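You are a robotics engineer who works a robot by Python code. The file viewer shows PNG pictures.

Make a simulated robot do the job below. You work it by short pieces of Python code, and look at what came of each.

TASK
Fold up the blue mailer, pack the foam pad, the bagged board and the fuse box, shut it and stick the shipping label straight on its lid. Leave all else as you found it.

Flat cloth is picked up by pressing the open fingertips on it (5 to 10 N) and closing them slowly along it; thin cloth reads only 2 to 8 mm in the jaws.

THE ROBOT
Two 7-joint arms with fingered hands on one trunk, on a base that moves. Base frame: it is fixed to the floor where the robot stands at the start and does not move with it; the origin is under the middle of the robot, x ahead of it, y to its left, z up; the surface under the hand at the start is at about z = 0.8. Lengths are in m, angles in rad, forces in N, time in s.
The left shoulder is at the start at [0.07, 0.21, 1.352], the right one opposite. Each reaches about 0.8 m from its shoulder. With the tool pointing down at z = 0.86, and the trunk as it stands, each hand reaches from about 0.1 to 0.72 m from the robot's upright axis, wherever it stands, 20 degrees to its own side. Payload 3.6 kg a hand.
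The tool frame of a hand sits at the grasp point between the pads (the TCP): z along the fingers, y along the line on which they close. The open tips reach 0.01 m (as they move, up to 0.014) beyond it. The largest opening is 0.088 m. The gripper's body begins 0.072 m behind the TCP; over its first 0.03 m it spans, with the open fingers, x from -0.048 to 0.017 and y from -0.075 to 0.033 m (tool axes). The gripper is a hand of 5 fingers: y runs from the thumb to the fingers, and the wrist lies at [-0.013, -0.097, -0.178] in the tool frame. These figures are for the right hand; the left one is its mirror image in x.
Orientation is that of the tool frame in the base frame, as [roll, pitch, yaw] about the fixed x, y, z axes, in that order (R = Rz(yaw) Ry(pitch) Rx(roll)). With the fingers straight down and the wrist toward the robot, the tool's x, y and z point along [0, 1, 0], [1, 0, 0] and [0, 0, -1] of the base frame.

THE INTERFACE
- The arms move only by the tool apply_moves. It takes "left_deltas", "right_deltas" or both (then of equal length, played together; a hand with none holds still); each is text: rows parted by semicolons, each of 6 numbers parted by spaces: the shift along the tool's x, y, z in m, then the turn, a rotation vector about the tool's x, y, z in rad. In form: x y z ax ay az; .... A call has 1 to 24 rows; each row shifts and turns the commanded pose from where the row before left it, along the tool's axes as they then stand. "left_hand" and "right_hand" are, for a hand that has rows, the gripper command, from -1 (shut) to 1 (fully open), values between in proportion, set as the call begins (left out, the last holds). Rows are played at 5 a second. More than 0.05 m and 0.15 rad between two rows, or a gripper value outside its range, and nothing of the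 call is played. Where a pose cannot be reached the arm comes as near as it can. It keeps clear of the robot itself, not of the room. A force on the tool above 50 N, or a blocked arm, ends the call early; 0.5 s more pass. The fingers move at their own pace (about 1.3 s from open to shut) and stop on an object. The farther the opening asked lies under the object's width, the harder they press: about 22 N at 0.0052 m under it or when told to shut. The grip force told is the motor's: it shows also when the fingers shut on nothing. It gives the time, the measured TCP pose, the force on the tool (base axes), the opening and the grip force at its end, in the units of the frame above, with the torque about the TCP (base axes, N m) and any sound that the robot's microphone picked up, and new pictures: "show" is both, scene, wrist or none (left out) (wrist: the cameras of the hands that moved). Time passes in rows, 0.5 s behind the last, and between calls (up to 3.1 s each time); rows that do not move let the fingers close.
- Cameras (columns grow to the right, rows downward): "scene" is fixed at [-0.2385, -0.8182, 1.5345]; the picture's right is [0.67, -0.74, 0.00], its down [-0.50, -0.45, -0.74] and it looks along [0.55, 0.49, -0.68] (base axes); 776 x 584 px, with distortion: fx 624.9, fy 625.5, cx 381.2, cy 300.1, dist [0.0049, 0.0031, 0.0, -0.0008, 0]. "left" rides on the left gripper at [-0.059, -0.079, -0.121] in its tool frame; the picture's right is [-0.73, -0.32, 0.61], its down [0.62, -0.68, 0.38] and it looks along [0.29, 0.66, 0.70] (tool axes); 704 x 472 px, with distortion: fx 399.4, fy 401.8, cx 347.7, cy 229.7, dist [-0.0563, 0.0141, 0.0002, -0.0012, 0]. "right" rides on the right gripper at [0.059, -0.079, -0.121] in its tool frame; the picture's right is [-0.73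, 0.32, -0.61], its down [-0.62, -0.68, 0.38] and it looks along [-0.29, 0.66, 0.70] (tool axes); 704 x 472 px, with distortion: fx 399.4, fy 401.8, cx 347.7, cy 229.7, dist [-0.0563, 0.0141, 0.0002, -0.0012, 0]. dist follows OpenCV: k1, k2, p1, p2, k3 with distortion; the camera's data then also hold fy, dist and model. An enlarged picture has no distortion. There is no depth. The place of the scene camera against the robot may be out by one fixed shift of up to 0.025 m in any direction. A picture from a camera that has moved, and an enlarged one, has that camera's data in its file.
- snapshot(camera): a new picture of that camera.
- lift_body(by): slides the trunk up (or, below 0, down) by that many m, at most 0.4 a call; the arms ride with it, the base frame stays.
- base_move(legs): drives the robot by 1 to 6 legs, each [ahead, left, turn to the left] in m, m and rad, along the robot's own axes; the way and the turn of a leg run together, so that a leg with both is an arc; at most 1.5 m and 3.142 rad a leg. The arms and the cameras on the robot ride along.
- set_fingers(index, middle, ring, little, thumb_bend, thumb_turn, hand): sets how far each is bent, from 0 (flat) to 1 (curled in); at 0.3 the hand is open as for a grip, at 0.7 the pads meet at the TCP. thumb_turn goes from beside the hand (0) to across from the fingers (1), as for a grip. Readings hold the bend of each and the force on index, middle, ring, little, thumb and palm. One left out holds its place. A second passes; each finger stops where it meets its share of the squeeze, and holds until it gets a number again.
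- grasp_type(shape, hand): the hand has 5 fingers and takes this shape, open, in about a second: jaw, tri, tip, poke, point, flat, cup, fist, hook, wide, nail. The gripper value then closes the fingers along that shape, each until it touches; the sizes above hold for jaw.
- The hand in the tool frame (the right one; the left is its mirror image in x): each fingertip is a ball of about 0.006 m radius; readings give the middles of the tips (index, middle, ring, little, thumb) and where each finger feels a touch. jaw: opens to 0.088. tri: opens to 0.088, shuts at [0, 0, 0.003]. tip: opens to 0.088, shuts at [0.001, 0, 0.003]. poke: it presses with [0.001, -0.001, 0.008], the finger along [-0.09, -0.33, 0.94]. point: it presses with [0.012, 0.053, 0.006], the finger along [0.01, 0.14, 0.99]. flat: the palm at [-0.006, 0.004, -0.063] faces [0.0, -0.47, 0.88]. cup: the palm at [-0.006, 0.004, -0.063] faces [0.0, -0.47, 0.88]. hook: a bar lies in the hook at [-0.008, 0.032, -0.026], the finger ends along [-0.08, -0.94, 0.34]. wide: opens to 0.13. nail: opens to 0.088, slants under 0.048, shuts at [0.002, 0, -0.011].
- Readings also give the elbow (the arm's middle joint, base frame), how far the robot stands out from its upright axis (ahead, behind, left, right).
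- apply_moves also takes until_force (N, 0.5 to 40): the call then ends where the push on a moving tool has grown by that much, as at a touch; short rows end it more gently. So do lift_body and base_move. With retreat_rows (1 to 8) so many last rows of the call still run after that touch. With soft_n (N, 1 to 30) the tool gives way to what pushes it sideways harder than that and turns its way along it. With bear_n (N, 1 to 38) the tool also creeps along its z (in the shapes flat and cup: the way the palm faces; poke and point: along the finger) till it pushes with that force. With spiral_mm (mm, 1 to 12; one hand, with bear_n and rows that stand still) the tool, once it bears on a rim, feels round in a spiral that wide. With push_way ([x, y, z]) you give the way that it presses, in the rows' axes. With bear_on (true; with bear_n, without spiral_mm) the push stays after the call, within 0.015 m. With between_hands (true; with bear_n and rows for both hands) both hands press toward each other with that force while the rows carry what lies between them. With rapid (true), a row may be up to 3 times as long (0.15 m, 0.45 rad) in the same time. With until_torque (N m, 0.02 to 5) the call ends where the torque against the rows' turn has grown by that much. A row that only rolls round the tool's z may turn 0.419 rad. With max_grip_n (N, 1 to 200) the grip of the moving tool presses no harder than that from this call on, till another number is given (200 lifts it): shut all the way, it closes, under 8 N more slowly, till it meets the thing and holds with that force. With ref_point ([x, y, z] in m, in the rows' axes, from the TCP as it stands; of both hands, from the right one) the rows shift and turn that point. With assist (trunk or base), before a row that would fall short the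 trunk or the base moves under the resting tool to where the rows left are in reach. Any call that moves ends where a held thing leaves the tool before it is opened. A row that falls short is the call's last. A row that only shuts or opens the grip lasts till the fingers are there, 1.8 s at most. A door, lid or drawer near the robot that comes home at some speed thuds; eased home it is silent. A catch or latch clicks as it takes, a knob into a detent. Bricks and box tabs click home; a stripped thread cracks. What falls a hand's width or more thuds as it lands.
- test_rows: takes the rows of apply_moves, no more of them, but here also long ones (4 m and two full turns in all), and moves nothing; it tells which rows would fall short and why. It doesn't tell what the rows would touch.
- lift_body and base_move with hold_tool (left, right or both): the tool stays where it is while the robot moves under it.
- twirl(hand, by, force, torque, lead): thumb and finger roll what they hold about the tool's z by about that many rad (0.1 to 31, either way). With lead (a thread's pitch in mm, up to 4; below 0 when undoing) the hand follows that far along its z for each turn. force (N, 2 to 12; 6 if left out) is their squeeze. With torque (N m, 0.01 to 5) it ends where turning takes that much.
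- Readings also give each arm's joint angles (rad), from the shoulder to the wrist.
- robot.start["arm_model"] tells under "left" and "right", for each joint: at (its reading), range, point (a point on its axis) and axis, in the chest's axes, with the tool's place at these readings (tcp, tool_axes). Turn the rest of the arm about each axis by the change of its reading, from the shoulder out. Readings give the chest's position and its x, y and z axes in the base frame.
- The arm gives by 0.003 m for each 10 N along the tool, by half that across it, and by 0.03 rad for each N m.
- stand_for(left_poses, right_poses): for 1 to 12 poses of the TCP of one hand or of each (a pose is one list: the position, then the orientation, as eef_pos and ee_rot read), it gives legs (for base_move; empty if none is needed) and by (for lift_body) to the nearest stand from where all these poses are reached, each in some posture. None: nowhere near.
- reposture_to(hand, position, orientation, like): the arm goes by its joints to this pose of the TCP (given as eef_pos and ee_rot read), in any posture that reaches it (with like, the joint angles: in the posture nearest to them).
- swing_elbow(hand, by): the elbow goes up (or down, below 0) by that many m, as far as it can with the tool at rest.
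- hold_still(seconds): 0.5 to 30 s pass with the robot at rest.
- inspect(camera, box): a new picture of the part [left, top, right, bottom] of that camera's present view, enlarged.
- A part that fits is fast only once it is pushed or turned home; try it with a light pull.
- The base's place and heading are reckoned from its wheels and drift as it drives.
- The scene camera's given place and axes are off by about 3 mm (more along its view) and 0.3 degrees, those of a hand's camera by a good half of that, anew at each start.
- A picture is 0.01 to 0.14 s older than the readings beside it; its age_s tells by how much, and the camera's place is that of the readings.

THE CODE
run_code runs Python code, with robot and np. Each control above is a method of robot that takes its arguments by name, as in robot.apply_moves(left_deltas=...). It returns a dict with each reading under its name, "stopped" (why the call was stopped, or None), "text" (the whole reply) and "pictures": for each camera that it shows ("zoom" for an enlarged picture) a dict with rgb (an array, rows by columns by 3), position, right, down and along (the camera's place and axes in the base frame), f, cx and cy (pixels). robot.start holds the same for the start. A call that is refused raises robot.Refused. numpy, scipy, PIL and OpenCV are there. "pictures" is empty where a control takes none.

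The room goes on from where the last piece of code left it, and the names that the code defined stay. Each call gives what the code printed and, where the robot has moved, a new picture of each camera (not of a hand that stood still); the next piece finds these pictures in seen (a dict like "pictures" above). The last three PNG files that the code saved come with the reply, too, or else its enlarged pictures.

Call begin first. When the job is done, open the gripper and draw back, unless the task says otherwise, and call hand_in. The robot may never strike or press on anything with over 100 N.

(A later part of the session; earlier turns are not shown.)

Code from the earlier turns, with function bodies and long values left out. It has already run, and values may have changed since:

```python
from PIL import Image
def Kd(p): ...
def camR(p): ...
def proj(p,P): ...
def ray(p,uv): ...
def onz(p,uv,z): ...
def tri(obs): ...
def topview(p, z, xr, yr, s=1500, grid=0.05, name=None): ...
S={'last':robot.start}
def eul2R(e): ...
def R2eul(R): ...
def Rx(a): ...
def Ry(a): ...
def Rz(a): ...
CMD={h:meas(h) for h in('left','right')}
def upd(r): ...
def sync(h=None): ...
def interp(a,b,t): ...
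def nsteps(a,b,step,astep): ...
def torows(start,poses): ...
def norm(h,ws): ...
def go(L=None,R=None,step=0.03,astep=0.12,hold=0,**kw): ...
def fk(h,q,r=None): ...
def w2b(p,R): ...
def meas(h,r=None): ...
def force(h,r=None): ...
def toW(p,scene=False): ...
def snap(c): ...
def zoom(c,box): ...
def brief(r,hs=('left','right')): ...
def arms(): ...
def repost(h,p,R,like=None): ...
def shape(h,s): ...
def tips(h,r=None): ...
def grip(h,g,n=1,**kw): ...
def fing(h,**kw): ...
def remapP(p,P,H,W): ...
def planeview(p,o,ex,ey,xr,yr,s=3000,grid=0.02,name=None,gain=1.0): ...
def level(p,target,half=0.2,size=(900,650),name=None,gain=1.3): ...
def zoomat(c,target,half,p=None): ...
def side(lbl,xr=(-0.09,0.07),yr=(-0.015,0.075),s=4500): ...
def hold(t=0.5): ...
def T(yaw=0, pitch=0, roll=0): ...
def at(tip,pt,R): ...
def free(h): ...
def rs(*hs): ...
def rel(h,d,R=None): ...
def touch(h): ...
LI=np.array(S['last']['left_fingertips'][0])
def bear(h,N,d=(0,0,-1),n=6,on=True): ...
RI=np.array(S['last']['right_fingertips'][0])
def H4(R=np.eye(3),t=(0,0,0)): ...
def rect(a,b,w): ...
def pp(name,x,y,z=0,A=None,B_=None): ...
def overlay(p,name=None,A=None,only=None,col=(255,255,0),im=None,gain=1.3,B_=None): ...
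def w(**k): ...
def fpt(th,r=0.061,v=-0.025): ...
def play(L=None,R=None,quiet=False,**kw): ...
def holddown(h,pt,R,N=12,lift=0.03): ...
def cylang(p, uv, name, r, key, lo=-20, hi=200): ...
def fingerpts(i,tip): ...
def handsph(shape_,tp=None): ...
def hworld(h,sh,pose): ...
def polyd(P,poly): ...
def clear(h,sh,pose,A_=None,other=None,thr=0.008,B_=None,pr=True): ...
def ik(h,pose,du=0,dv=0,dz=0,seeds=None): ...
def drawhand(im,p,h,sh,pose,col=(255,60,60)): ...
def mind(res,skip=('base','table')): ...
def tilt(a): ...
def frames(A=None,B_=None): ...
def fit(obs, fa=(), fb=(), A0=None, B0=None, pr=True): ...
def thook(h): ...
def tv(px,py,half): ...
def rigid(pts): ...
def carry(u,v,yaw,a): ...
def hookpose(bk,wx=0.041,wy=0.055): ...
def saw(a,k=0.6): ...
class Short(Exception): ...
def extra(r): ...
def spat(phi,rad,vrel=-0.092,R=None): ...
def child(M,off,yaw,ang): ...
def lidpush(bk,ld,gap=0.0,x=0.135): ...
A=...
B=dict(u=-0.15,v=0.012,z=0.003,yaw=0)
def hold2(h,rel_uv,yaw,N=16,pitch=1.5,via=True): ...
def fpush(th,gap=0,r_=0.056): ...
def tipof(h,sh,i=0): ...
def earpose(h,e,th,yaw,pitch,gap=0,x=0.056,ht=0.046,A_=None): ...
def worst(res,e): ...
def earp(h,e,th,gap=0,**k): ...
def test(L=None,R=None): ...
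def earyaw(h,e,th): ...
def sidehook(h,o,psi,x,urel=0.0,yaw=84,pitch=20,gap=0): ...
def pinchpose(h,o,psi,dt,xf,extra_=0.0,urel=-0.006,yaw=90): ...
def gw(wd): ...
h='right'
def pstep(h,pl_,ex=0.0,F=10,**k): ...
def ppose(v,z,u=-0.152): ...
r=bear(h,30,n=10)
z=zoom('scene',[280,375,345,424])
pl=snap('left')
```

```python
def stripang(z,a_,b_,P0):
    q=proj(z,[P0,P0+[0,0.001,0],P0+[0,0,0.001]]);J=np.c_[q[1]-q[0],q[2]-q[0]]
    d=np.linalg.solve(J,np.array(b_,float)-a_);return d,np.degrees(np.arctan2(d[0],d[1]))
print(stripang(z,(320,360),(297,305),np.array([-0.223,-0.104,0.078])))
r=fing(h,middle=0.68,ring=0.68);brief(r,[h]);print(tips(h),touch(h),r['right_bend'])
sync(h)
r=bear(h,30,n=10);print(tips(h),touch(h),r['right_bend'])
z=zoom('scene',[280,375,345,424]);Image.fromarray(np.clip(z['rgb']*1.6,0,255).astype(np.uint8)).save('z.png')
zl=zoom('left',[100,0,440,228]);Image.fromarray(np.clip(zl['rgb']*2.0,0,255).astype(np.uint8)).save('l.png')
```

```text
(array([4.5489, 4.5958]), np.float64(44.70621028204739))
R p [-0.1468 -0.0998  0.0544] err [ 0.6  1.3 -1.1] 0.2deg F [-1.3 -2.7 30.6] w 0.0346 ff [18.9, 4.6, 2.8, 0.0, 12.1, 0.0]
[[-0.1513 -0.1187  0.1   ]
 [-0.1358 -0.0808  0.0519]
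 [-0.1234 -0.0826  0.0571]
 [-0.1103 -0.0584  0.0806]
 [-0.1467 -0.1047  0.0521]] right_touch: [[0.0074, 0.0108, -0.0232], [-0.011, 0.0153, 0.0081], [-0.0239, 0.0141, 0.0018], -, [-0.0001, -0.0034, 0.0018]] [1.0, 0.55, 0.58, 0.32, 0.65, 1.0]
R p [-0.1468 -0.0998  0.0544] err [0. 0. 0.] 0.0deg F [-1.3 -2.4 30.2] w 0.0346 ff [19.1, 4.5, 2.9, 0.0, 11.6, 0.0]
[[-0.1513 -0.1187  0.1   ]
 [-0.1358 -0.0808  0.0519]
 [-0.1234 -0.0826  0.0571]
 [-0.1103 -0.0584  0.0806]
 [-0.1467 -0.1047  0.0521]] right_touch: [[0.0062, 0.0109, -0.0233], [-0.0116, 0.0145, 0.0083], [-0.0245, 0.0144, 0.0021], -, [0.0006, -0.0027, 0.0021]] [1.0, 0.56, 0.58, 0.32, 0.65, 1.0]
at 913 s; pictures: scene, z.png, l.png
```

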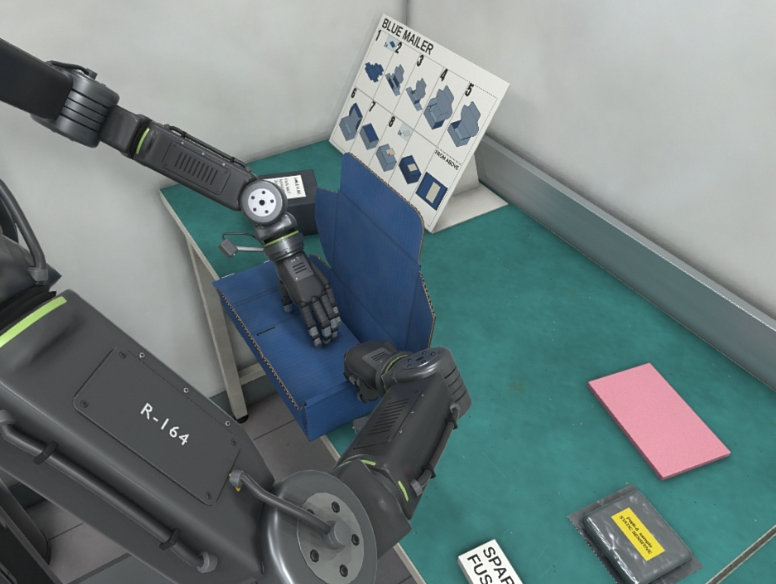

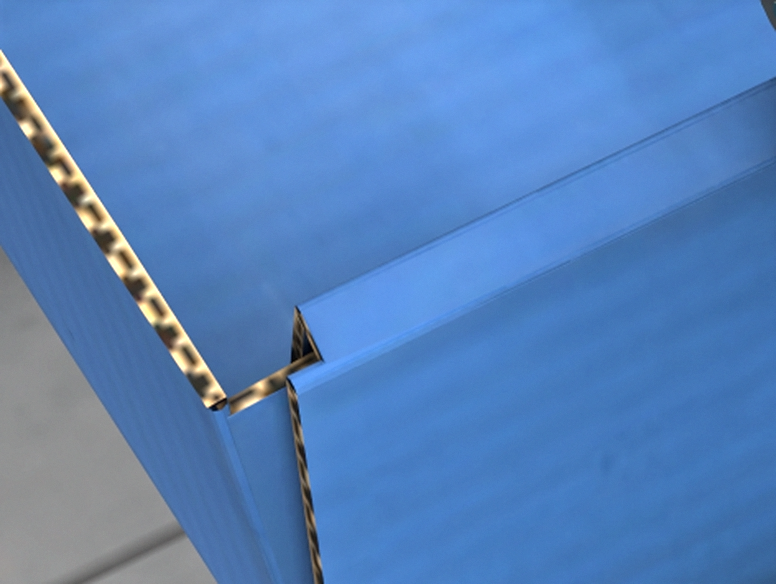

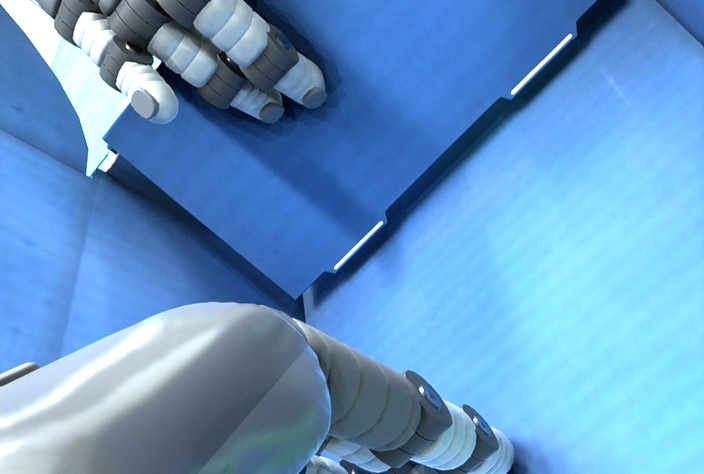

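```python
r=fing(h,middle=0.52,ring=0.52);sync(h)
r=bear(h,24,n=6);print(touch(h),r['right_bend'])
for i in range(4):
    if force(h)[1]<-6.5:break
    sync(h);w_=CMD[h][1].T@np.array([0,0,-1.])
    r=play(R=[rel(h,[0,0.001,0])]*4,bear_n=24,bear_on=True,push_way=[float(x) for x in w_])
print(touch(h))
print(LI,RI)
for yaw,pt in [(-40,25),(-55,25),(-30,35)]:
    P=at(LI,[-0.234,-0.045,0.060],T(yaw,pt));print(yaw,pt,ik('left',P),end=' ');clear('left','poke',P,w(F=91),other=('right','thook',meas('right')),thr=0.02)
```

```text
R p [-0.1456 -0.1018  0.0536] err [-0.   0.1  0.1] 0.1deg F [-0.7 -4.7 23. ] w 0.0332 ff [18.7, 0.7, 0.0, 0.0, 9.5, 0.0]
right_touch: [[0.0082, 0.0129, -0.0242], [-0.011, 0.0192, 0.0076], -, -, [-0.0004, -0.0014, 0.0007]] [0.99, 0.51, 0.51, 0.32, 0.65, 1.0]
R p [-0.1456 -0.1016  0.0536] err [-0.1 -0.8  0. ] 0.2deg F [ 0.2 -7.2 23.9] w 0.0337 ff [18.0, 0.7, 0.0, 0.0, 10.0, 0.0]
right_touch: [[0.0067, 0.0133, -0.0241], [-0.0107, 0.0191, 0.008], -, -, [-0.0001, -0.0009, 0.0011]]
[-0.0019 -0.001   0.0022] [0.0024 0.0001 0.0022]
-40 25 (np.float64(0.0), array([ 0.28,  0.53, -1.44,  1.85,  2.46,  0.7 , -1.86]), array([-0.41,  0.34,  0.27])) left poke | F/index3:-1 F/index2:0 F/middle2:7 F/middle3:7 F/ring2:10 F/ring3:11 F/index1:15 F/thumb2:17 F/middle1:17 F/thumb3:17 F/ring1:18 F/little2:19
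-55 25 (np.float64(0.0), array([ 0.08,  0.51, -1.08,  1.83,  0.02, -0.35,  0.33]), array([-0.46,  0.34,  0.26])) left poke | F/index3:0 F/index2:1 F/middle2:6 F/middle3:6 F/ring2:10 F/ring3:10 F/thumb2:15 F/thumb3:15 F/index1:15 F/middle1:17 F/ring1:20
-30 35 (np.float64(0.0), array([-0.11,  0.39, -1.08,  1.76,  1.92,  0.57, -1.68]), array([-0.51,  0.31,  0.24])) left poke | F/index3:-1 F/index2:2 F/middle2:9 F/middle3:9 F/ring2:11 F/ring3:12 F/ring1:16 F/index1:17 F/little2:17 F/little3:17 F/middle1:18
at 920 s; pictures: scene
```

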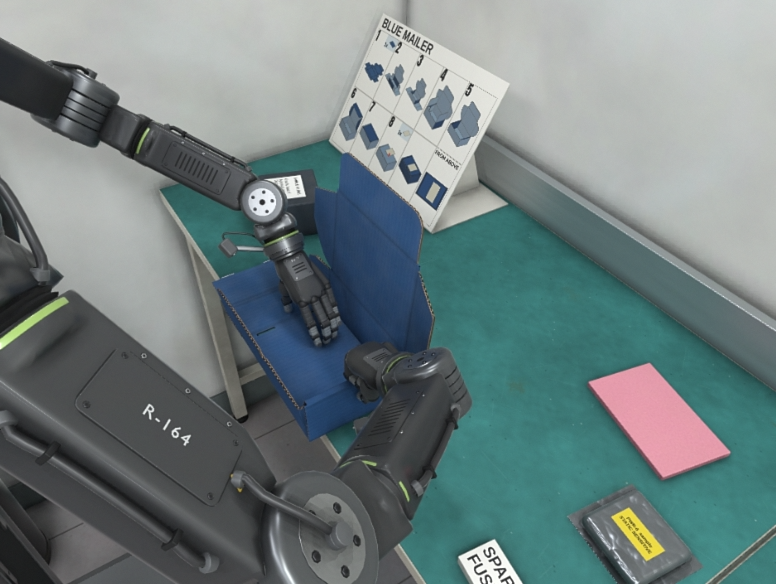

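```python
l='left'
sync(l);go(L=rel(l,[0,0,0.11]),step=0.02,quiet=True);shape(l,'poke');rs(l);brief(S['last'])
Rl=T(-62,18)
P=at(LI,[-0.234,-0.04,0.060],Rl);clear('left','poke',P,w(F=91),other=('right','thook',meas('right')),thr=0.02)
go(L=[at(LI,[-0.262,0.0,0.125],Rl),at(LI,[-0.262,-0.04,0.10],Rl),at(LI,[-0.258,-0.04,0.060],Rl)],step=0.02,until_force=5);arms()
rs(l)
r=go(L=at(LI,[-0.232,-0.04,0.060],Rl),step=0.002,until_force=8);print(tips(l)[0],touch(l));brief(r)
z=zoom('scene',[280,375,345,424]);Image.fromarray(np.clip(z['rgb']*1.6,0,255).astype(np.uint8)).save('z.png')
```

```text
L p [-0.1337  0.0982  0.1122] err [0. 0. 0.] 0.0deg F [-0.8  1.1  0.3] w 0.0001 ff [0.0, 0.0, 0.0, 0.1, 0.0, 0.0]
R p [-0.1454 -0.1013  0.0536] err [ 0.2 -0.5  0. ] 0.2deg F [-2.5 -5.7 24.9] w 0.0338 ff [19.9, 0.4, 0.0, 0.0, 9.8, 0.0]
left poke | F/index3:0 F/index2:0 F/middle2:6 F/middle3:7 F/thumb2:13 F/ring2:13 F/ring3:13 F/thumb3:13 F/index1:14 F/middle1:15
L p [-0.2565 -0.0394  0.0643] err [-0.3 -0.   1.9] 0.2deg F [-0.7 -0.2  0.4] w 0.0001 ff [0.1, 0.0, 0.0, 0.0, 0.0, 0.1]
left q [0.113, 0.546, -1.11, 1.904, 0.281, -0.503, 0.07] elbowW [-0.4467  0.3498  0.2639]
right q [0.483, 0.681, -1.025, 1.414, 1.812, -0.867, -1.471] elbowW [-0.3629 -0.3806  0.3171]
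chestW [-0.5626  0.0019  0.5359] base [-0.2412, -0.2259, -0.272]
L p [-0.2319 -0.0412  0.0626] err [-1.7 -1.8  0.2] 0.3deg F [-4.6 -1.2  0.8] w 0.0001 ff [3.9, 0.0, 0.0, 0.0, 0.0, 0.0]
[-0.2341 -0.0413  0.0609] left_touch: [[0.0019, 0.0042, 0.002], -, -, -, -]
L p [-0.2319 -0.0412  0.0626] err [-1.7 -1.8  0.2] 0.3deg F [-4.6 -1.2  0.8] w 0.0001 ff [3.9, 0.0, 0.0, 0.0, 0.0, 0.0]
R p [-0.1463 -0.0998  0.0533] err [-0.8  1.  -0.3] 0.2deg F [ 0.1 -5.2 22.6] w 0.0335 ff [19.1, 0.2, 0.0, 0.1, 9.2, 0.1]
at 939 s; pictures: scene, left, z.png
```

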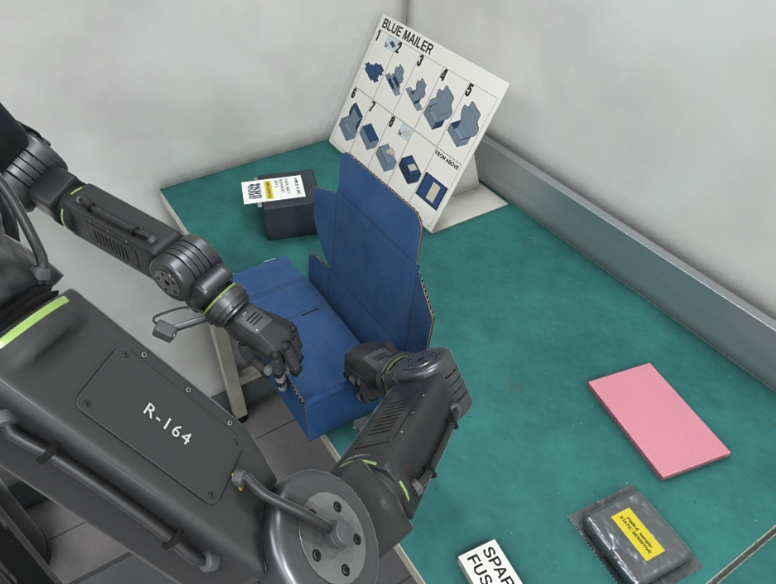

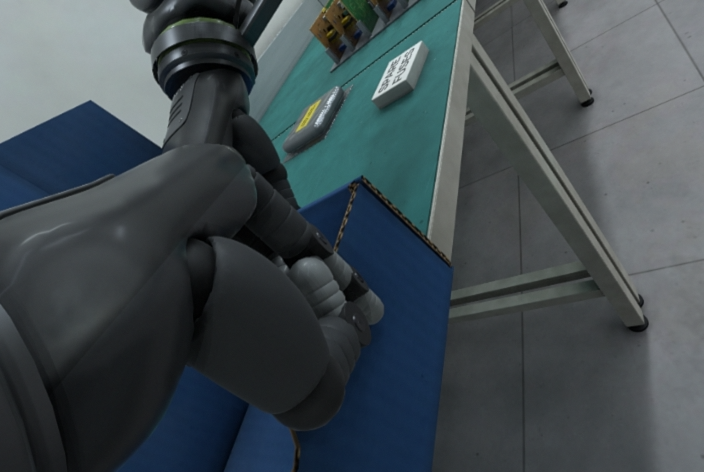

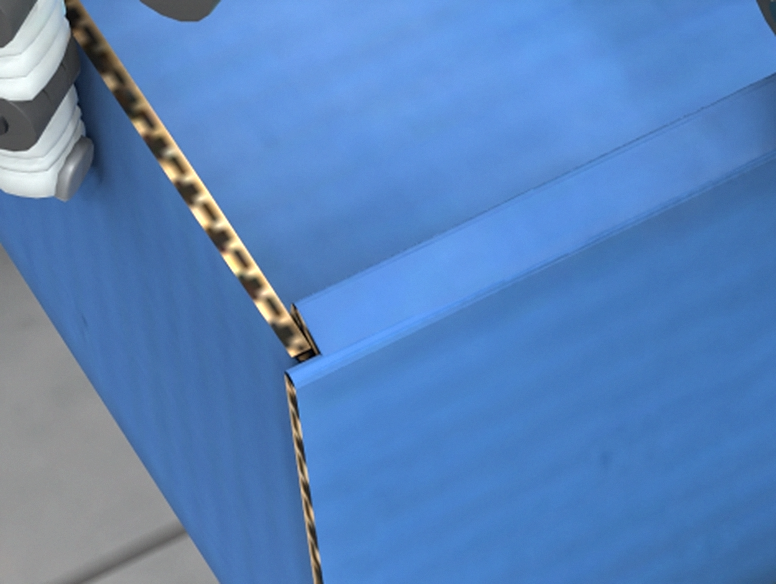

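```python
go(L=at(LI,[-0.255,-0.04,0.062],Rl),step=0.005);hold(1.0);brief(S['last'])
z=zoom('scene',[280,375,345,424]);Image.fromarray(np.clip(z['rgb']*1.6,0,255).astype(np.uint8)).save('z.png')
z2=zoom('scene',[290,140,480,283]);overlay(z2,'a.png',A=w(Bk=86,lid=-1),gain=1.5,only=['Bk','lid','tuck','wL','wR','eBL'])
```

```text
L p [-0.2526 -0.0412  0.0635] err [ 0.6 -1.8 -0.9] 0.4deg F [ 0.7  0.2 -0.3] w 0.0001 ff [0.0, 0.0, 0.1, 0.0, 0.1, 0.0]
L p [-0.2526 -0.0413  0.0636] err [ 0.5 -2.  -0.8] 0.4deg F [-0.1  0.2 -0.4] w 0.0001 ff [0.0, 0.0, 0.0, 0.0, 0.0, 0.0]
R p [-0.1463 -0.0997  0.0532] err [-0.7  1.1 -0.4] 0.2deg F [-0.1 -5.2 22.6] w 0.0335 ff [19.7, 0.2, 0.0, 0.1, 9.3, 0.1]
at 942 s; pictures: scene, left, z.png, a.png
```

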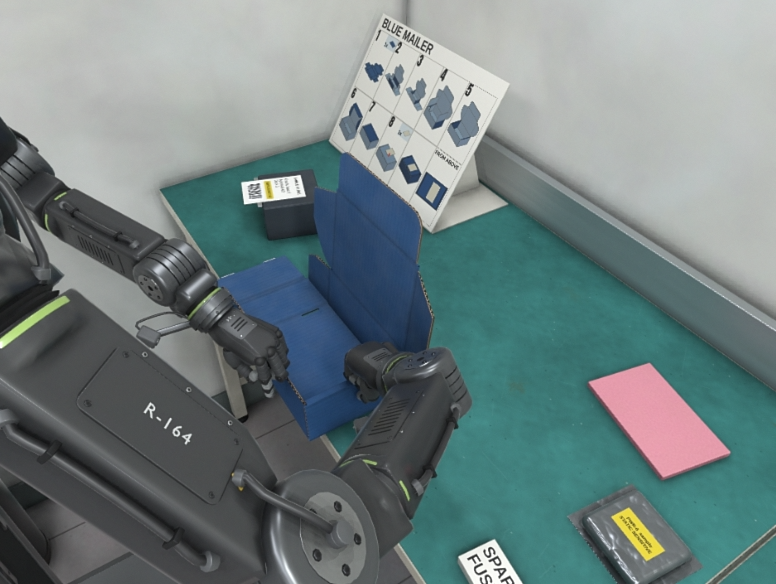

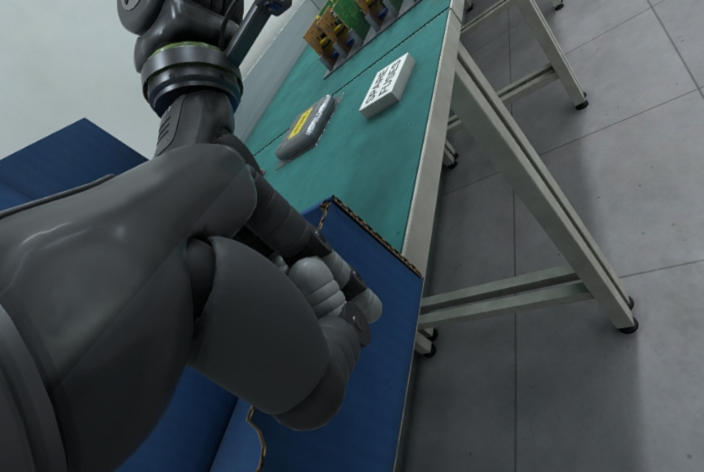

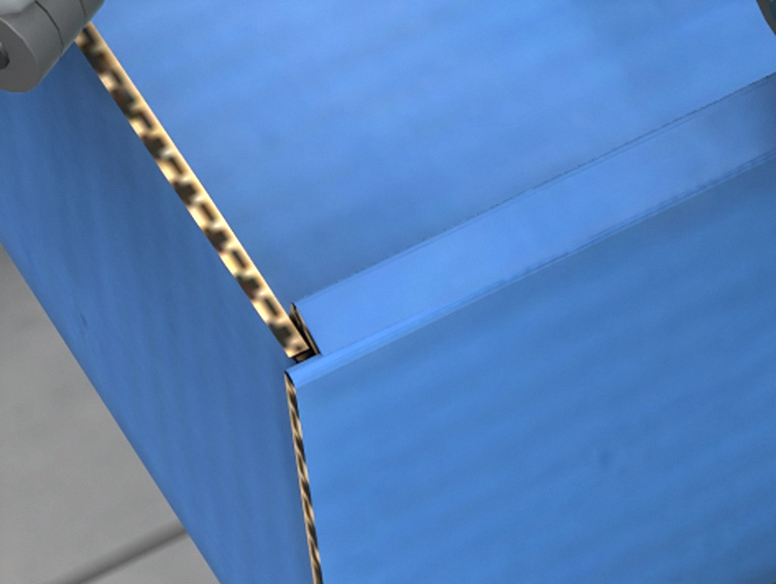

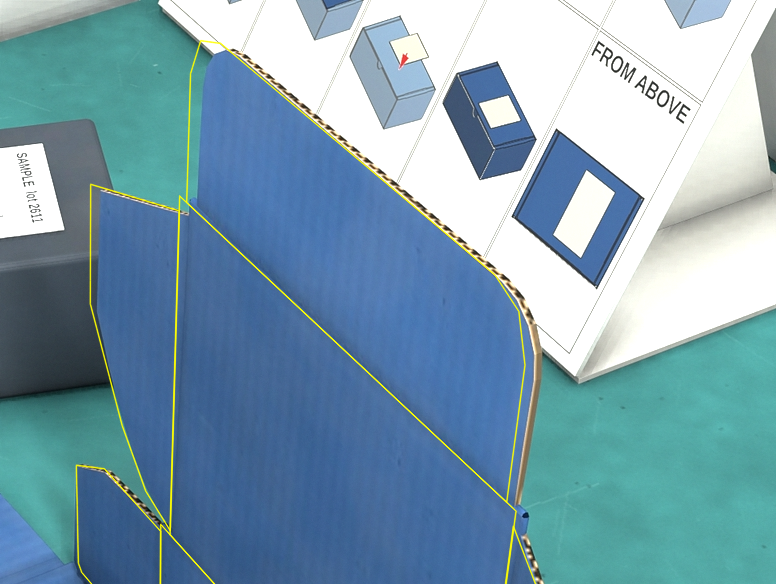

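```python
A.update(F=91,Bk=86)
go(L=at(LI,[-0.26,0.0,0.13],Rl),step=0.02,quiet=True)
r=fing(h,middle=0.72,ring=0.72);brief(r,[h]);print(tips(h),touch(h),r['right_bend'])
sync(h)
r=bear(h,25,n=8);print(tips(h),touch(h),r['right_bend'])
# look with the left camera from inside the box
go(L=(np.array([-0.16,0.06,0.13]),T(-85,25)),step=0.02,until_force=5)
z=zoom('scene',[280,375,345,424]);Image.fromarray(np.clip(z['rgb']*1.6,0,255).astype(np.uint8)).save('z.png')
zl=zoomat('left',np.array([-0.15,-0.09,0.04]),0.12);Image.fromarray(np.clip(zl['rgb']*2.0,0,255).astype(np.uint8)).save('l.png')
```

```text
R p [-0.1468 -0.0979  0.0537] err [-1.2  2.9  0.1] 0.4deg F [-0.6 -0.3 21.8] w 0.037 ff [17.4, 5.2, 6.2, 0.0, 14.2, 0.0]
[[-0.1504 -0.1166  0.0999]
 [-0.1369 -0.0867  0.0522]
 [-0.1213 -0.0864  0.056 ]
 [-0.1102 -0.0558  0.0802]
 [-0.1472 -0.1062  0.0502]] right_touch: [[0.0069, 0.0101, -0.0249], [-0.0086, 0.0065, 0.0032], [-0.0252, 0.0077, -0.0014], -, [0.0003, -0.0051, 0.0017]] [1.0, 0.65, 0.66, 0.31, 0.65, 1.0]
R p [-0.1467 -0.0978  0.0536] err [ 0.1  0.1 -0.1] 0.1deg F [-1.2  0.3 23.8] w 0.0374 ff [19.3, 5.3, 6.2, 0.0, 13.2, 0.0]
[[-0.1504 -0.1172  0.1016]
 [-0.1379 -0.0853  0.0532]
 [-0.1212 -0.0862  0.0559]
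 [-0.1102 -0.0557  0.0801]
 [-0.1471 -0.106   0.0501]] right_touch: [[0.0072, 0.0085, -0.0246], [-0.0086, 0.0078, 0.0036], [-0.0249, 0.0084, -0.0008], -, [-0.0002, -0.0047, 0.0015]] [1.0, 0.66, 0.66, 0.31, 0.65, 1.0]
L p [-0.1593  0.0604  0.128 ] err [ 0.7  0.4 -2. ] 0.4deg F [-0.4  0.8  0.6] w 0.0001 ff [0.0, 0.0, 0.0, 0.0, 0.0, 0.0]
at 951 s; pictures: scene, right, left, z.png, l.png
```

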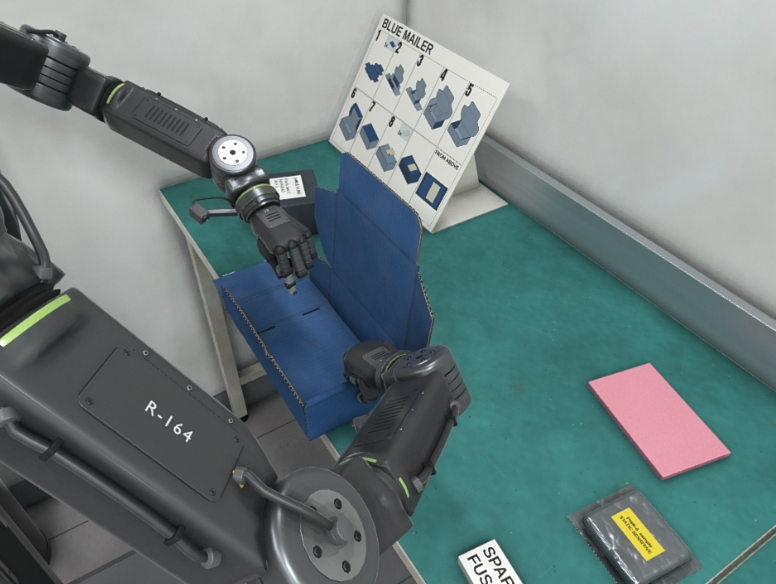

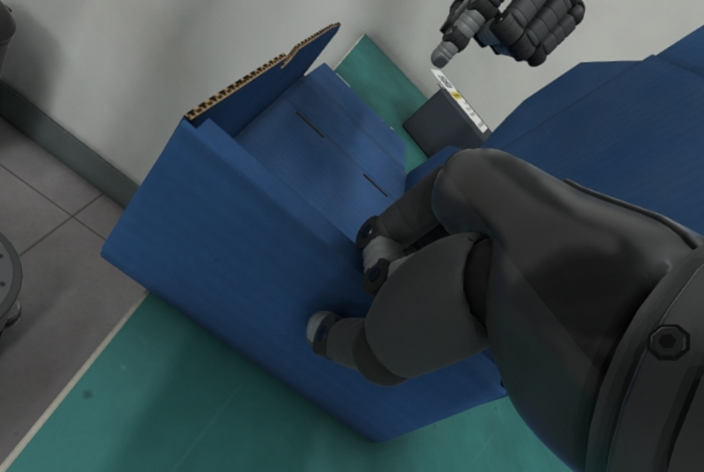

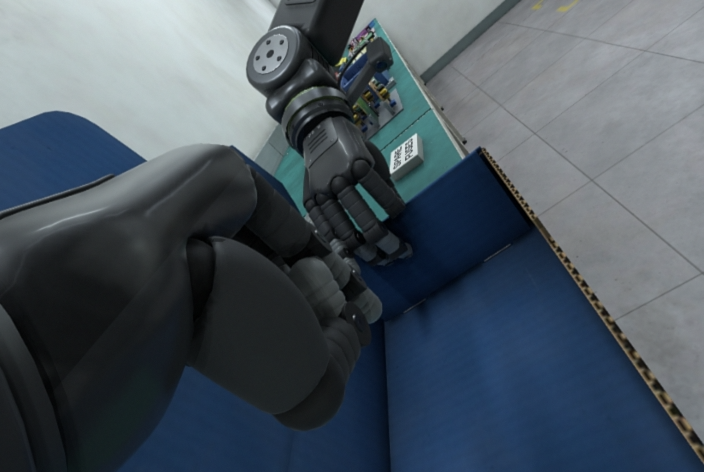

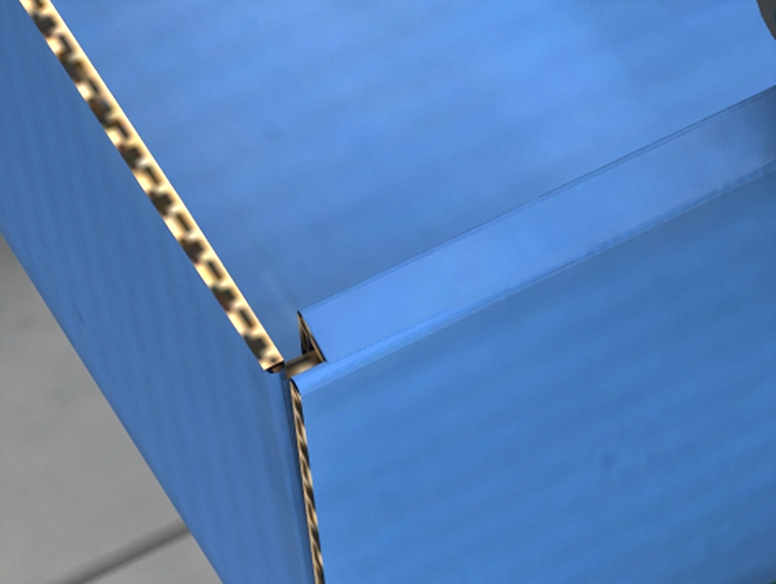

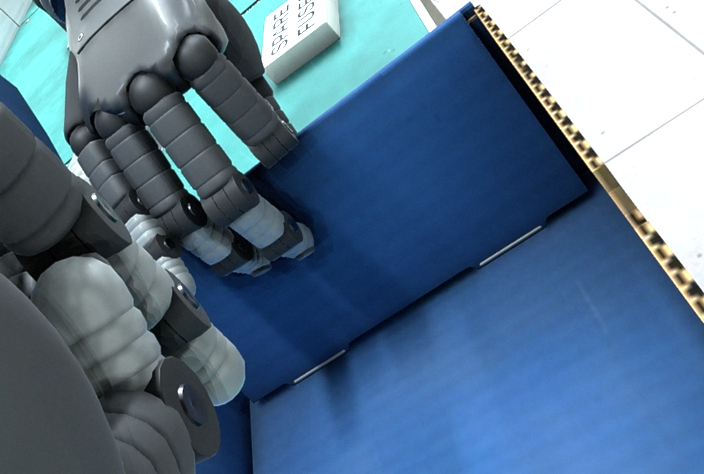

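```python
go(L=(np.array([-0.17,0.02,0.085]),T(-80,12)),step=0.02,until_force=5)
pl=snap('left')
zl=zoomat('left',np.array([-0.19,-0.095,0.008]),0.04,p=pl);Image.fromarray(np.clip(zl['rgb']*2.6,0,255).astype(np.uint8)).save('l.png')
overlay(pl,'ovl.png',A=w(oR=90,sR=60,iR=117,F=89),gain=2,only=['base','iR','oR','F'])
```

```text
L p [-0.17    0.0188  0.0826] err [ 0.  -1.2 -2.4] 0.5deg F [-0.3 -0.1  0.6] w 0.0001 ff [0.1, 0.0, 0.0, 0.1, 0.0, 0.0]
at 954 s; pictures: scene, left, l.png, ovl.png
```

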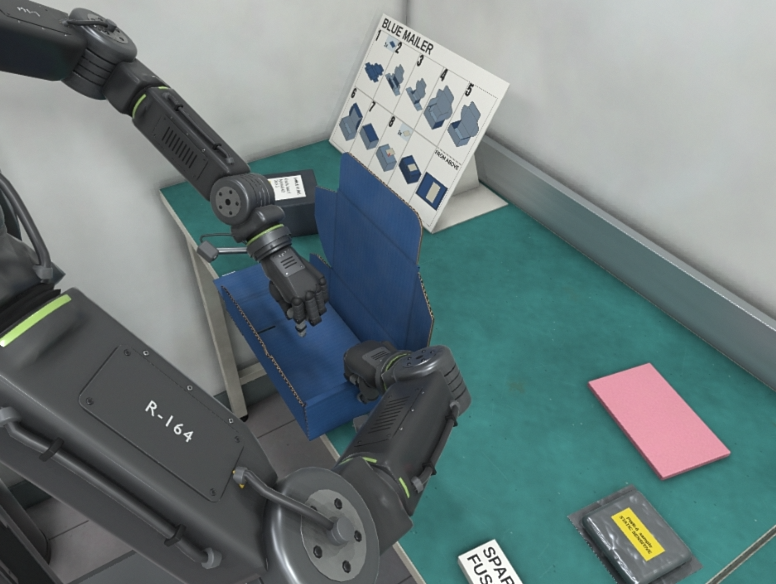

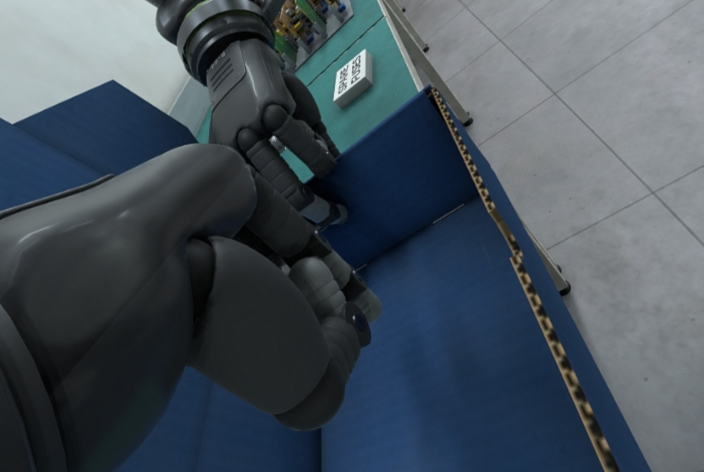

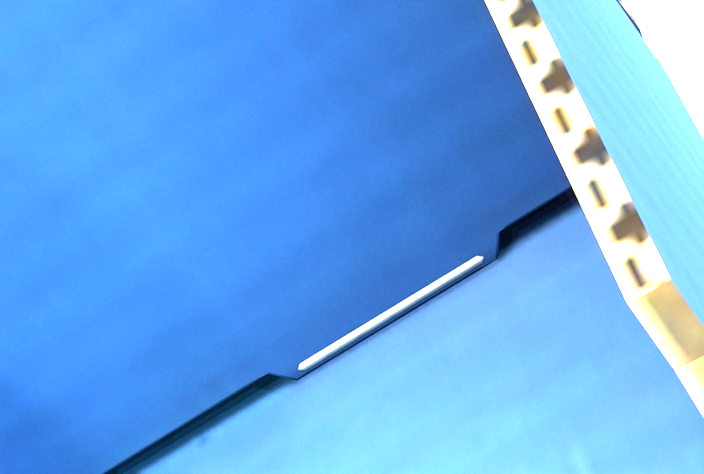

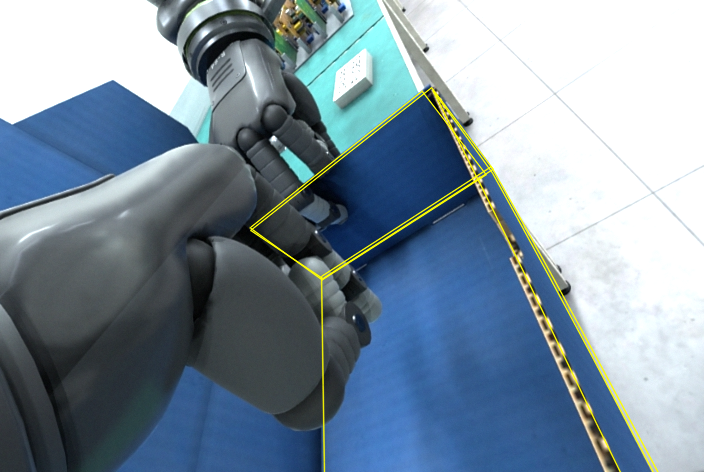

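```python
print(onz(zl,(297,379),0.003),onz(zl,(496,259),0.003))
for yaw,pt in [(-85,20),(-85,35),(-80,45)]:
    P=at(LI,[-0.19,-0.08,0.014],T(yaw,pt));print(yaw,pt,ik('left',P),end=' ');clear('left','poke',P,w(oR=90,sR=60,iR=110,F=89),other=('right','thook',meas('right')),thr=0.012)
```

```text
[[-0.1766 -0.0852  0.003 ]] [[-0.2029 -0.0849  0.003 ]]
-85 20 (np.float64(0.001), array([ 0.52,  0.33, -1.33,  1.31,  1.63, -0.45, -1.2 ]), array([-0.34,  0.29,  0.28])) left poke | iR/middle1:-8 eFR/middle1:-8 iR/middle2:-7 eFR/middle2:-7 OTHER/palm:-5 iR/ring1:-3 iR/ring2:-3 iR/index3:-3 oR/middle1:-2 oR/middle2:-2 OTHER/ring1:-2 iR/index2:-2
-85 35 (np.float64(0.0), array([ 0.61,  0.34, -1.56,  1.14, -0.26,  0.47,  0.84]), array([-0.32,  0.29,  0.29])) left poke | F/bracket:-6 iR/middle1:-3 iR/middle2:-3 iR/index3:-3 F/wrist:-2 eFR/middle1:-1 eFR/middle2:-1 iR/index2:2 eFL/wrist:3 F/flange:4 base/index3:6 iR/ring1:7
-80 45 (np.float64(0.0), array([ 0.49,  0.31, -1.44,  1.03, -0.07,  0.65,  0.58]), array([-0.35,  0.28,  0.27])) left poke | F/wrist:-32 eFL/wrist:-30 F/flange:-14 F/bracket:-8 iR/index3:-3 F/palm:1 iR/index2:4 iR/middle1:5 iR/middle2:5 base/index3:6 F/thumb1:6 eFR/middle1:7
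at 954 s; pictures: none, as the robot has not moved
```

```python
sync(h)
for dz in (0.003,0.003,0.002):
    r=go(R=rel(h,[0,0,dz]),step=0.001,hold=2);print('  ',touch(h),r['right_bend'])
    if force(h)[2]<3:break
zl=zoomat('left',np.array([-0.19,-0.095,0.008]),0.04);Image.fromarray(np.clip(zl['rgb']*2.6,0,255).astype(np.uint8)).save('l.png')
z=zoom('scene',[280,375,345,424]);Image.fromarray(np.clip(z['rgb']*1.6,0,255).astype(np.uint8)).save('z.png')
```

```text
R p [-0.1462 -0.0982  0.0538] err [ 0.4 -0.5 -2.8] 0.3deg F [-0.7 -1.2 16.9] w 0.0343 ff [17.7, 6.5, 6.8, 0.0, 9.1, 0.0]
   right_touch: [[0.0074, 0.0107, -0.024], [-0.0098, 0.008, 0.0032], [-0.0248, 0.0083, -0.0007], -, [0.0002, -0.0043, 0.0029]] [0.99, 0.65, 0.66, 0.31, 0.64, 1.0]
R p [-0.1458 -0.098   0.0523] err [ 0.8 -0.3 -7.3] 0.4deg F [-0.2 -0.3  9.1] w 0.0378 ff [6.8, 5.3, 4.9, 0.1, 12.9, 0.0]
   right_touch: [[0.0078, 0.0076, -0.0242], [-0.0085, 0.0054, 0.0016], [-0.025, 0.0069, -0.002], -, [0.0001, -0.0061, 0.0017]] [1.0, 0.67, 0.68, 0.31, 0.64, 1.0]
R p [-0.1465 -0.0986  0.0535] err [ 0.1 -0.9 -8.1] 0.3deg F [-0.5 -0.5  4.7] w 0.0335 ff [8.9, 5.4, 5.0, 0.0, 8.5, 0.1]
   right_touch: [[0.007, 0.0108, -0.0233], [-0.0092, 0.0065, 0.0035], [-0.0239, 0.006, -0.0015], -, [0.0, -0.0039, 0.0017]] [0.98, 0.66, 0.68, 0.31, 0.64, 1.0]
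at 958 s; pictures: scene, right, l.png, z.png
```

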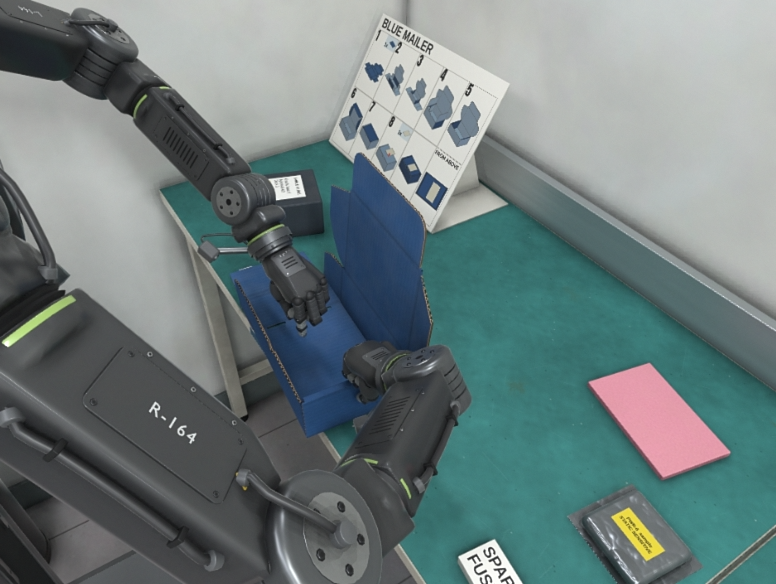

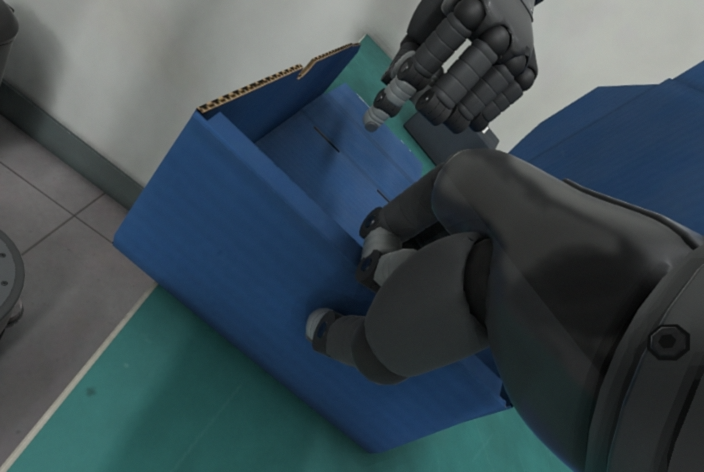

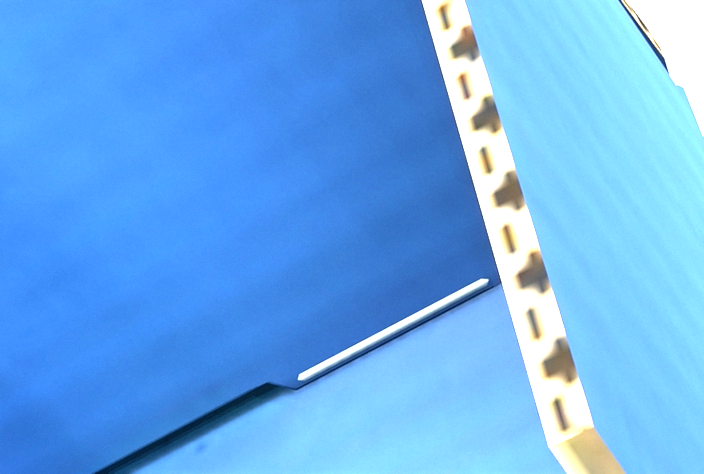

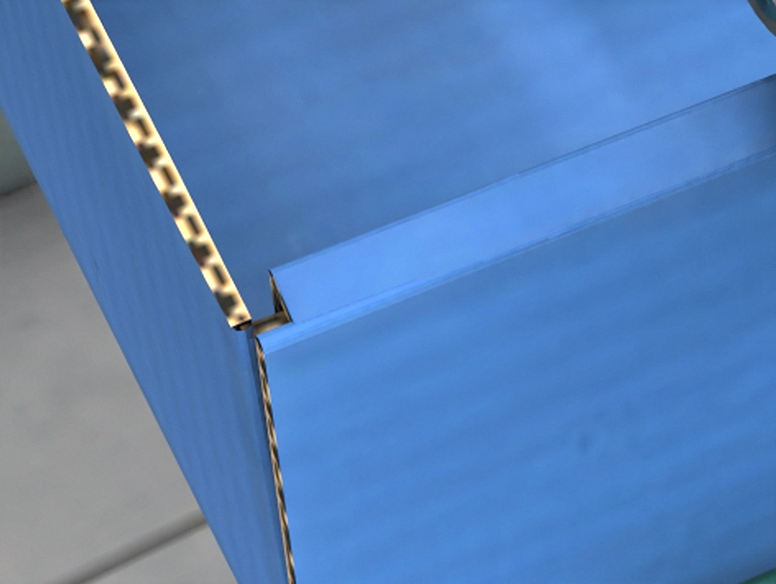

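```python
pl=snap('left');pr=snap('right');ps=snap('scene');z2=zoom('scene',[200,230,440,411])
Image.fromarray(np.clip(z2['rgb']*1.6,0,255).astype(np.uint8)).save('z.png')
obs=[(pr,'oR',(0,-0.0778,-0.003),(114,241)),(pr,'oR',(0,0.0778,-0.003),(372,452)),(pr,'F',(0.0745,-0.1115,-0.0015),(330,52)),(ps,'oR',(0,-0.0778,-0.003),(306,436)),(ps,'iL',(0.073,0.073,0),(230,272))]
a2,b2=fit([obs[i] for i in (0,1,3,4)],[],['u','v','yaw'],A0=w(oR=90,sR=55,iR=117,F=88))
overlay(z2,'ov.png',A=a2,B_=b2,gain=1.6);overlay(pl,'ovl.png',A=a2,B_=b2,gain=2)
```

```text
{} {'u': np.float64(-0.1384), 'v': np.float64(0.0173), 'yaw': np.float64(-5.8608)} res [-1. -2.  2.  1.  1. -1. -2. -1.]
at 958 s; pictures: z.png, ov.png, ovl.png
```

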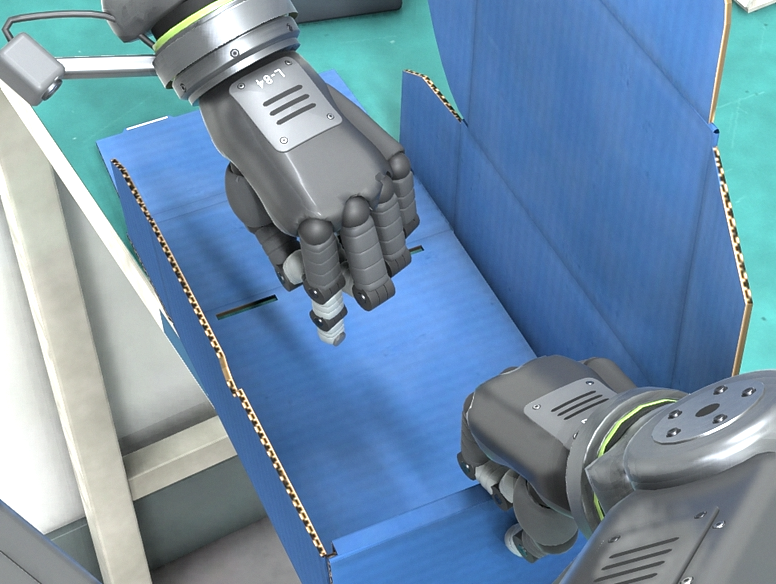

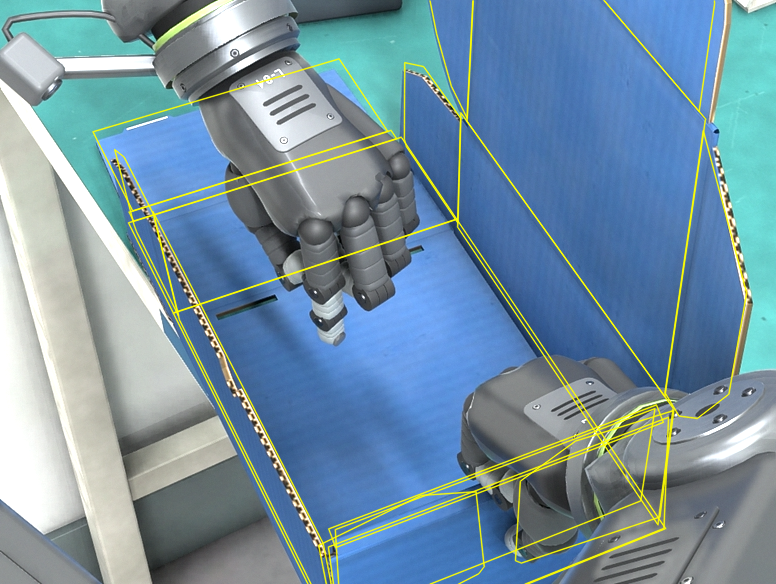

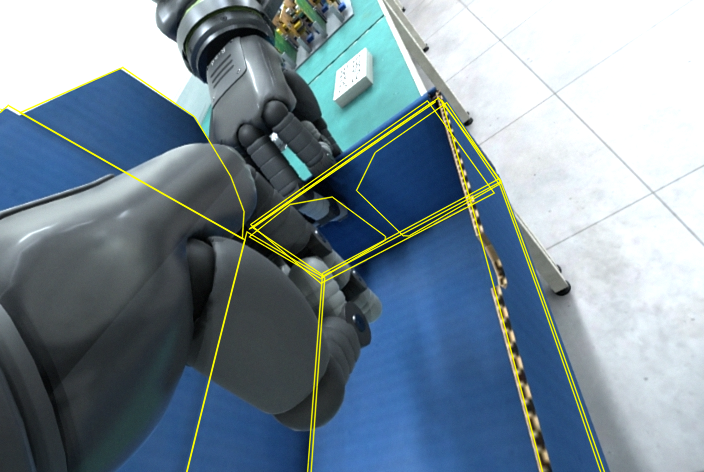

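```python
B.update(u=-0.139,v=0.0145,yaw=-6);A.update(oR=90,sR=55,iR=117,F=88,Bk=86)
LPt=tipof('left','point');print(LPt)
for ur in (-0.025,-0.04):
  for yaw,pt in [(-90,5),(-90,15),(-90,25),(-75,15),(-100,15)]:
    q=pp('base',ur,-0.100,0.015);P=at(LPt,q,T(yaw+B['yaw'],pt))
    print(ur,yaw,pt,ik('left',P)[:2],end=' ')
    res=clear('left','point',P,A,other=('right','shut',meas('right')),thr=0.012,pr=False)
    print(' '.join('%s/%s:%d'%(k[0],k[1],round(v*1000)) for k,v in sorted(res.items(),key=lambda x:x[1]) if not (k[1] in('index3',) and k[0]!='OTHER'))[:200])
```

```text
[-0.0101  0.0496  0.0012]
-0.025 -90 5 (np.float64(0.0), array([ 0.72,  0.33, -1.44,  1.25,  1.53, -0.69, -1.1 ])) iR/index2:-5 eFR/index2:0 iR/index1:3 eFR/index1:4 OTHER/ring1:5 OTHER/palm:6 OTHER/middle1:8 oR/index2:9
-0.025 -90 15 (np.float64(0.0), array([ 0.67,  0.33, -1.4 ,  1.13,  1.9 , -0.67, -1.51])) iR/index2:-2 eFR/index2:2 iR/index1:8 eFR/index1:10 F/cam:11 oR/index2:11
-0.025 -90 25 (np.float64(0.0), array([ 0.51,  0.25, -1.1 ,  0.94,  1.97, -0.87, -1.82])) F/cam:-18 iR/index2:0 F/bracket:1 eFR/index2:4
-0.025 -75 15 (np.float64(0.0), array([ 0.49,  0.41, -1.26,  1.35,  1.48, -0.48, -1.06])) iR/index2:-2 eFR/index2:2 iR/index1:8 eFR/index1:10 oR/index2:11
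-0.025 -100 15 (np.float64(0.0), array([ 0.72,  0.23, -1.39,  0.94,  1.97, -0.87, -1.7 ])) iR/index2:-2 eFR/index2:2 lid/wrist:8 iR/index1:8 eFR/index1:9 OTHER/middle1:11 oR/index2:11 OTHER/ring1:11 wL/wrist:12
-0.04 -90 5 (np.float64(0.0), array([ 0.69,  0.36, -1.44,  1.32,  1.47, -0.68, -1.04])) iR/index2:-5 eFR/index2:1 iR/index1:3 eFR/index1:5 OTHER/palm:8 oR/index2:9 OTHER/ring1:11
-0.04 -90 15 (np.float64(0.0), array([ 0.64,  0.37, -1.4 ,  1.2 ,  1.85, -0.64, -1.46])) iR/index2:-2 eFR/index2:3 iR/index1:8 eFR/index1:11 oR/index2:11
-0.04 -90 25 (np.float64(0.0), array([ 0.45,  0.28, -1.06,  1.03,  1.9 , -0.86, -1.78])) F/cam:-11 F/bracket:-5 iR/index2:0 eFR/index2:6
-0.04 -75 15 (np.float64(0.0), array([ 0.47,  0.44, -1.27,  1.4 ,  1.42, -0.46, -1.  ])) iR/index2:-2 F/thumb1:1 F/thumb2:3 eFR/index2:3 F/palm:4 F/flange:7 iR/index1:8 eFR/index1:11 oR/index2:11 F/thumb3:12
-0.04 -100 15 (np.float64(0.0), array([ 0.7 ,  0.28, -1.42,  1.03,  1.96, -0.82, -1.66])) iR/index2:-2 eFR/index2:3 iR/index1:8 OTHER/palm:10 eFR/index1:11 oR/index2:11
at 958 s; pictures: none, as the robot has not moved
```

```python
go(L=(np.array([-0.165,0.03,0.12]),T(-91,15)),step=0.02,quiet=True);shape(l,'point');rs(l)
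Rl=T(-85+B['yaw'],15)
def lp(v,z=0.014,ur=-0.028): return at(LPt,pp('base',ur,v,z),Rl)
clear('left','point',lp(-0.07),A,thr=0.012)
go(L=[lp(-0.04,0.07),lp(-0.07,0.014)],step=0.015,until_force=4);rs(l)
r=go(L=lp(-0.101),step=0.002,until_force=11);brief(r);print(tips(l)[0],touch(l),touch(h))
zl=zoomat('left',pp('base',-0.041,-0.105,0.003),0.04);Image.fromarray(np.clip(zl['rgb']*2.6,0,255).astype(np.uint8)).save('l.png')
```

```text
left point | base/index3:8 table/index3:11
L p [-0.1643 -0.0043  0.0048] err [-1.1 -0.1 -0.5] 0.3deg F [-0.8 -0.6  0.3] w 0.0001 ff [0.0, 0.0, 0.0, 0.1, 0.1, 0.1]
L p [-0.1674 -0.0337  0.0062] err [-0.9  1.3  0.9] 0.5deg F [-0.5  8.5  3.8] w 0.0807 ff [8.5, 0.0, 0.0, 0.0, 0.0, 0.1]
L p [-0.1674 -0.0337  0.0062] err [-0.9  1.3  0.9] 0.5deg F [-0.5  8.5  3.8] w 0.0807 ff [8.5, 0.0, 0.0, 0.0, 0.0, 0.1]
R p [-0.1465 -0.0986  0.0536] err [ 0.1 -0.9 -8. ] 0.3deg F [-0.2 -4.3  6.3] w 0.0334 ff [8.3, 4.2, 3.9, 0.1, 9.5, 0.0]
[-0.179  -0.0788  0.0179] left_touch: [[-0.0075, 0.0511, 0.0063], -, -, -, -] right_touch: [[0.0065, 0.0111, -0.0241], [-0.0086, 0.0056, 0.0022], [-0.0237, 0.0063, -0.0022], -, [-0.0001, -0.0052, 0.0028]]
at 970 s; pictures: scene, left, l.png
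```

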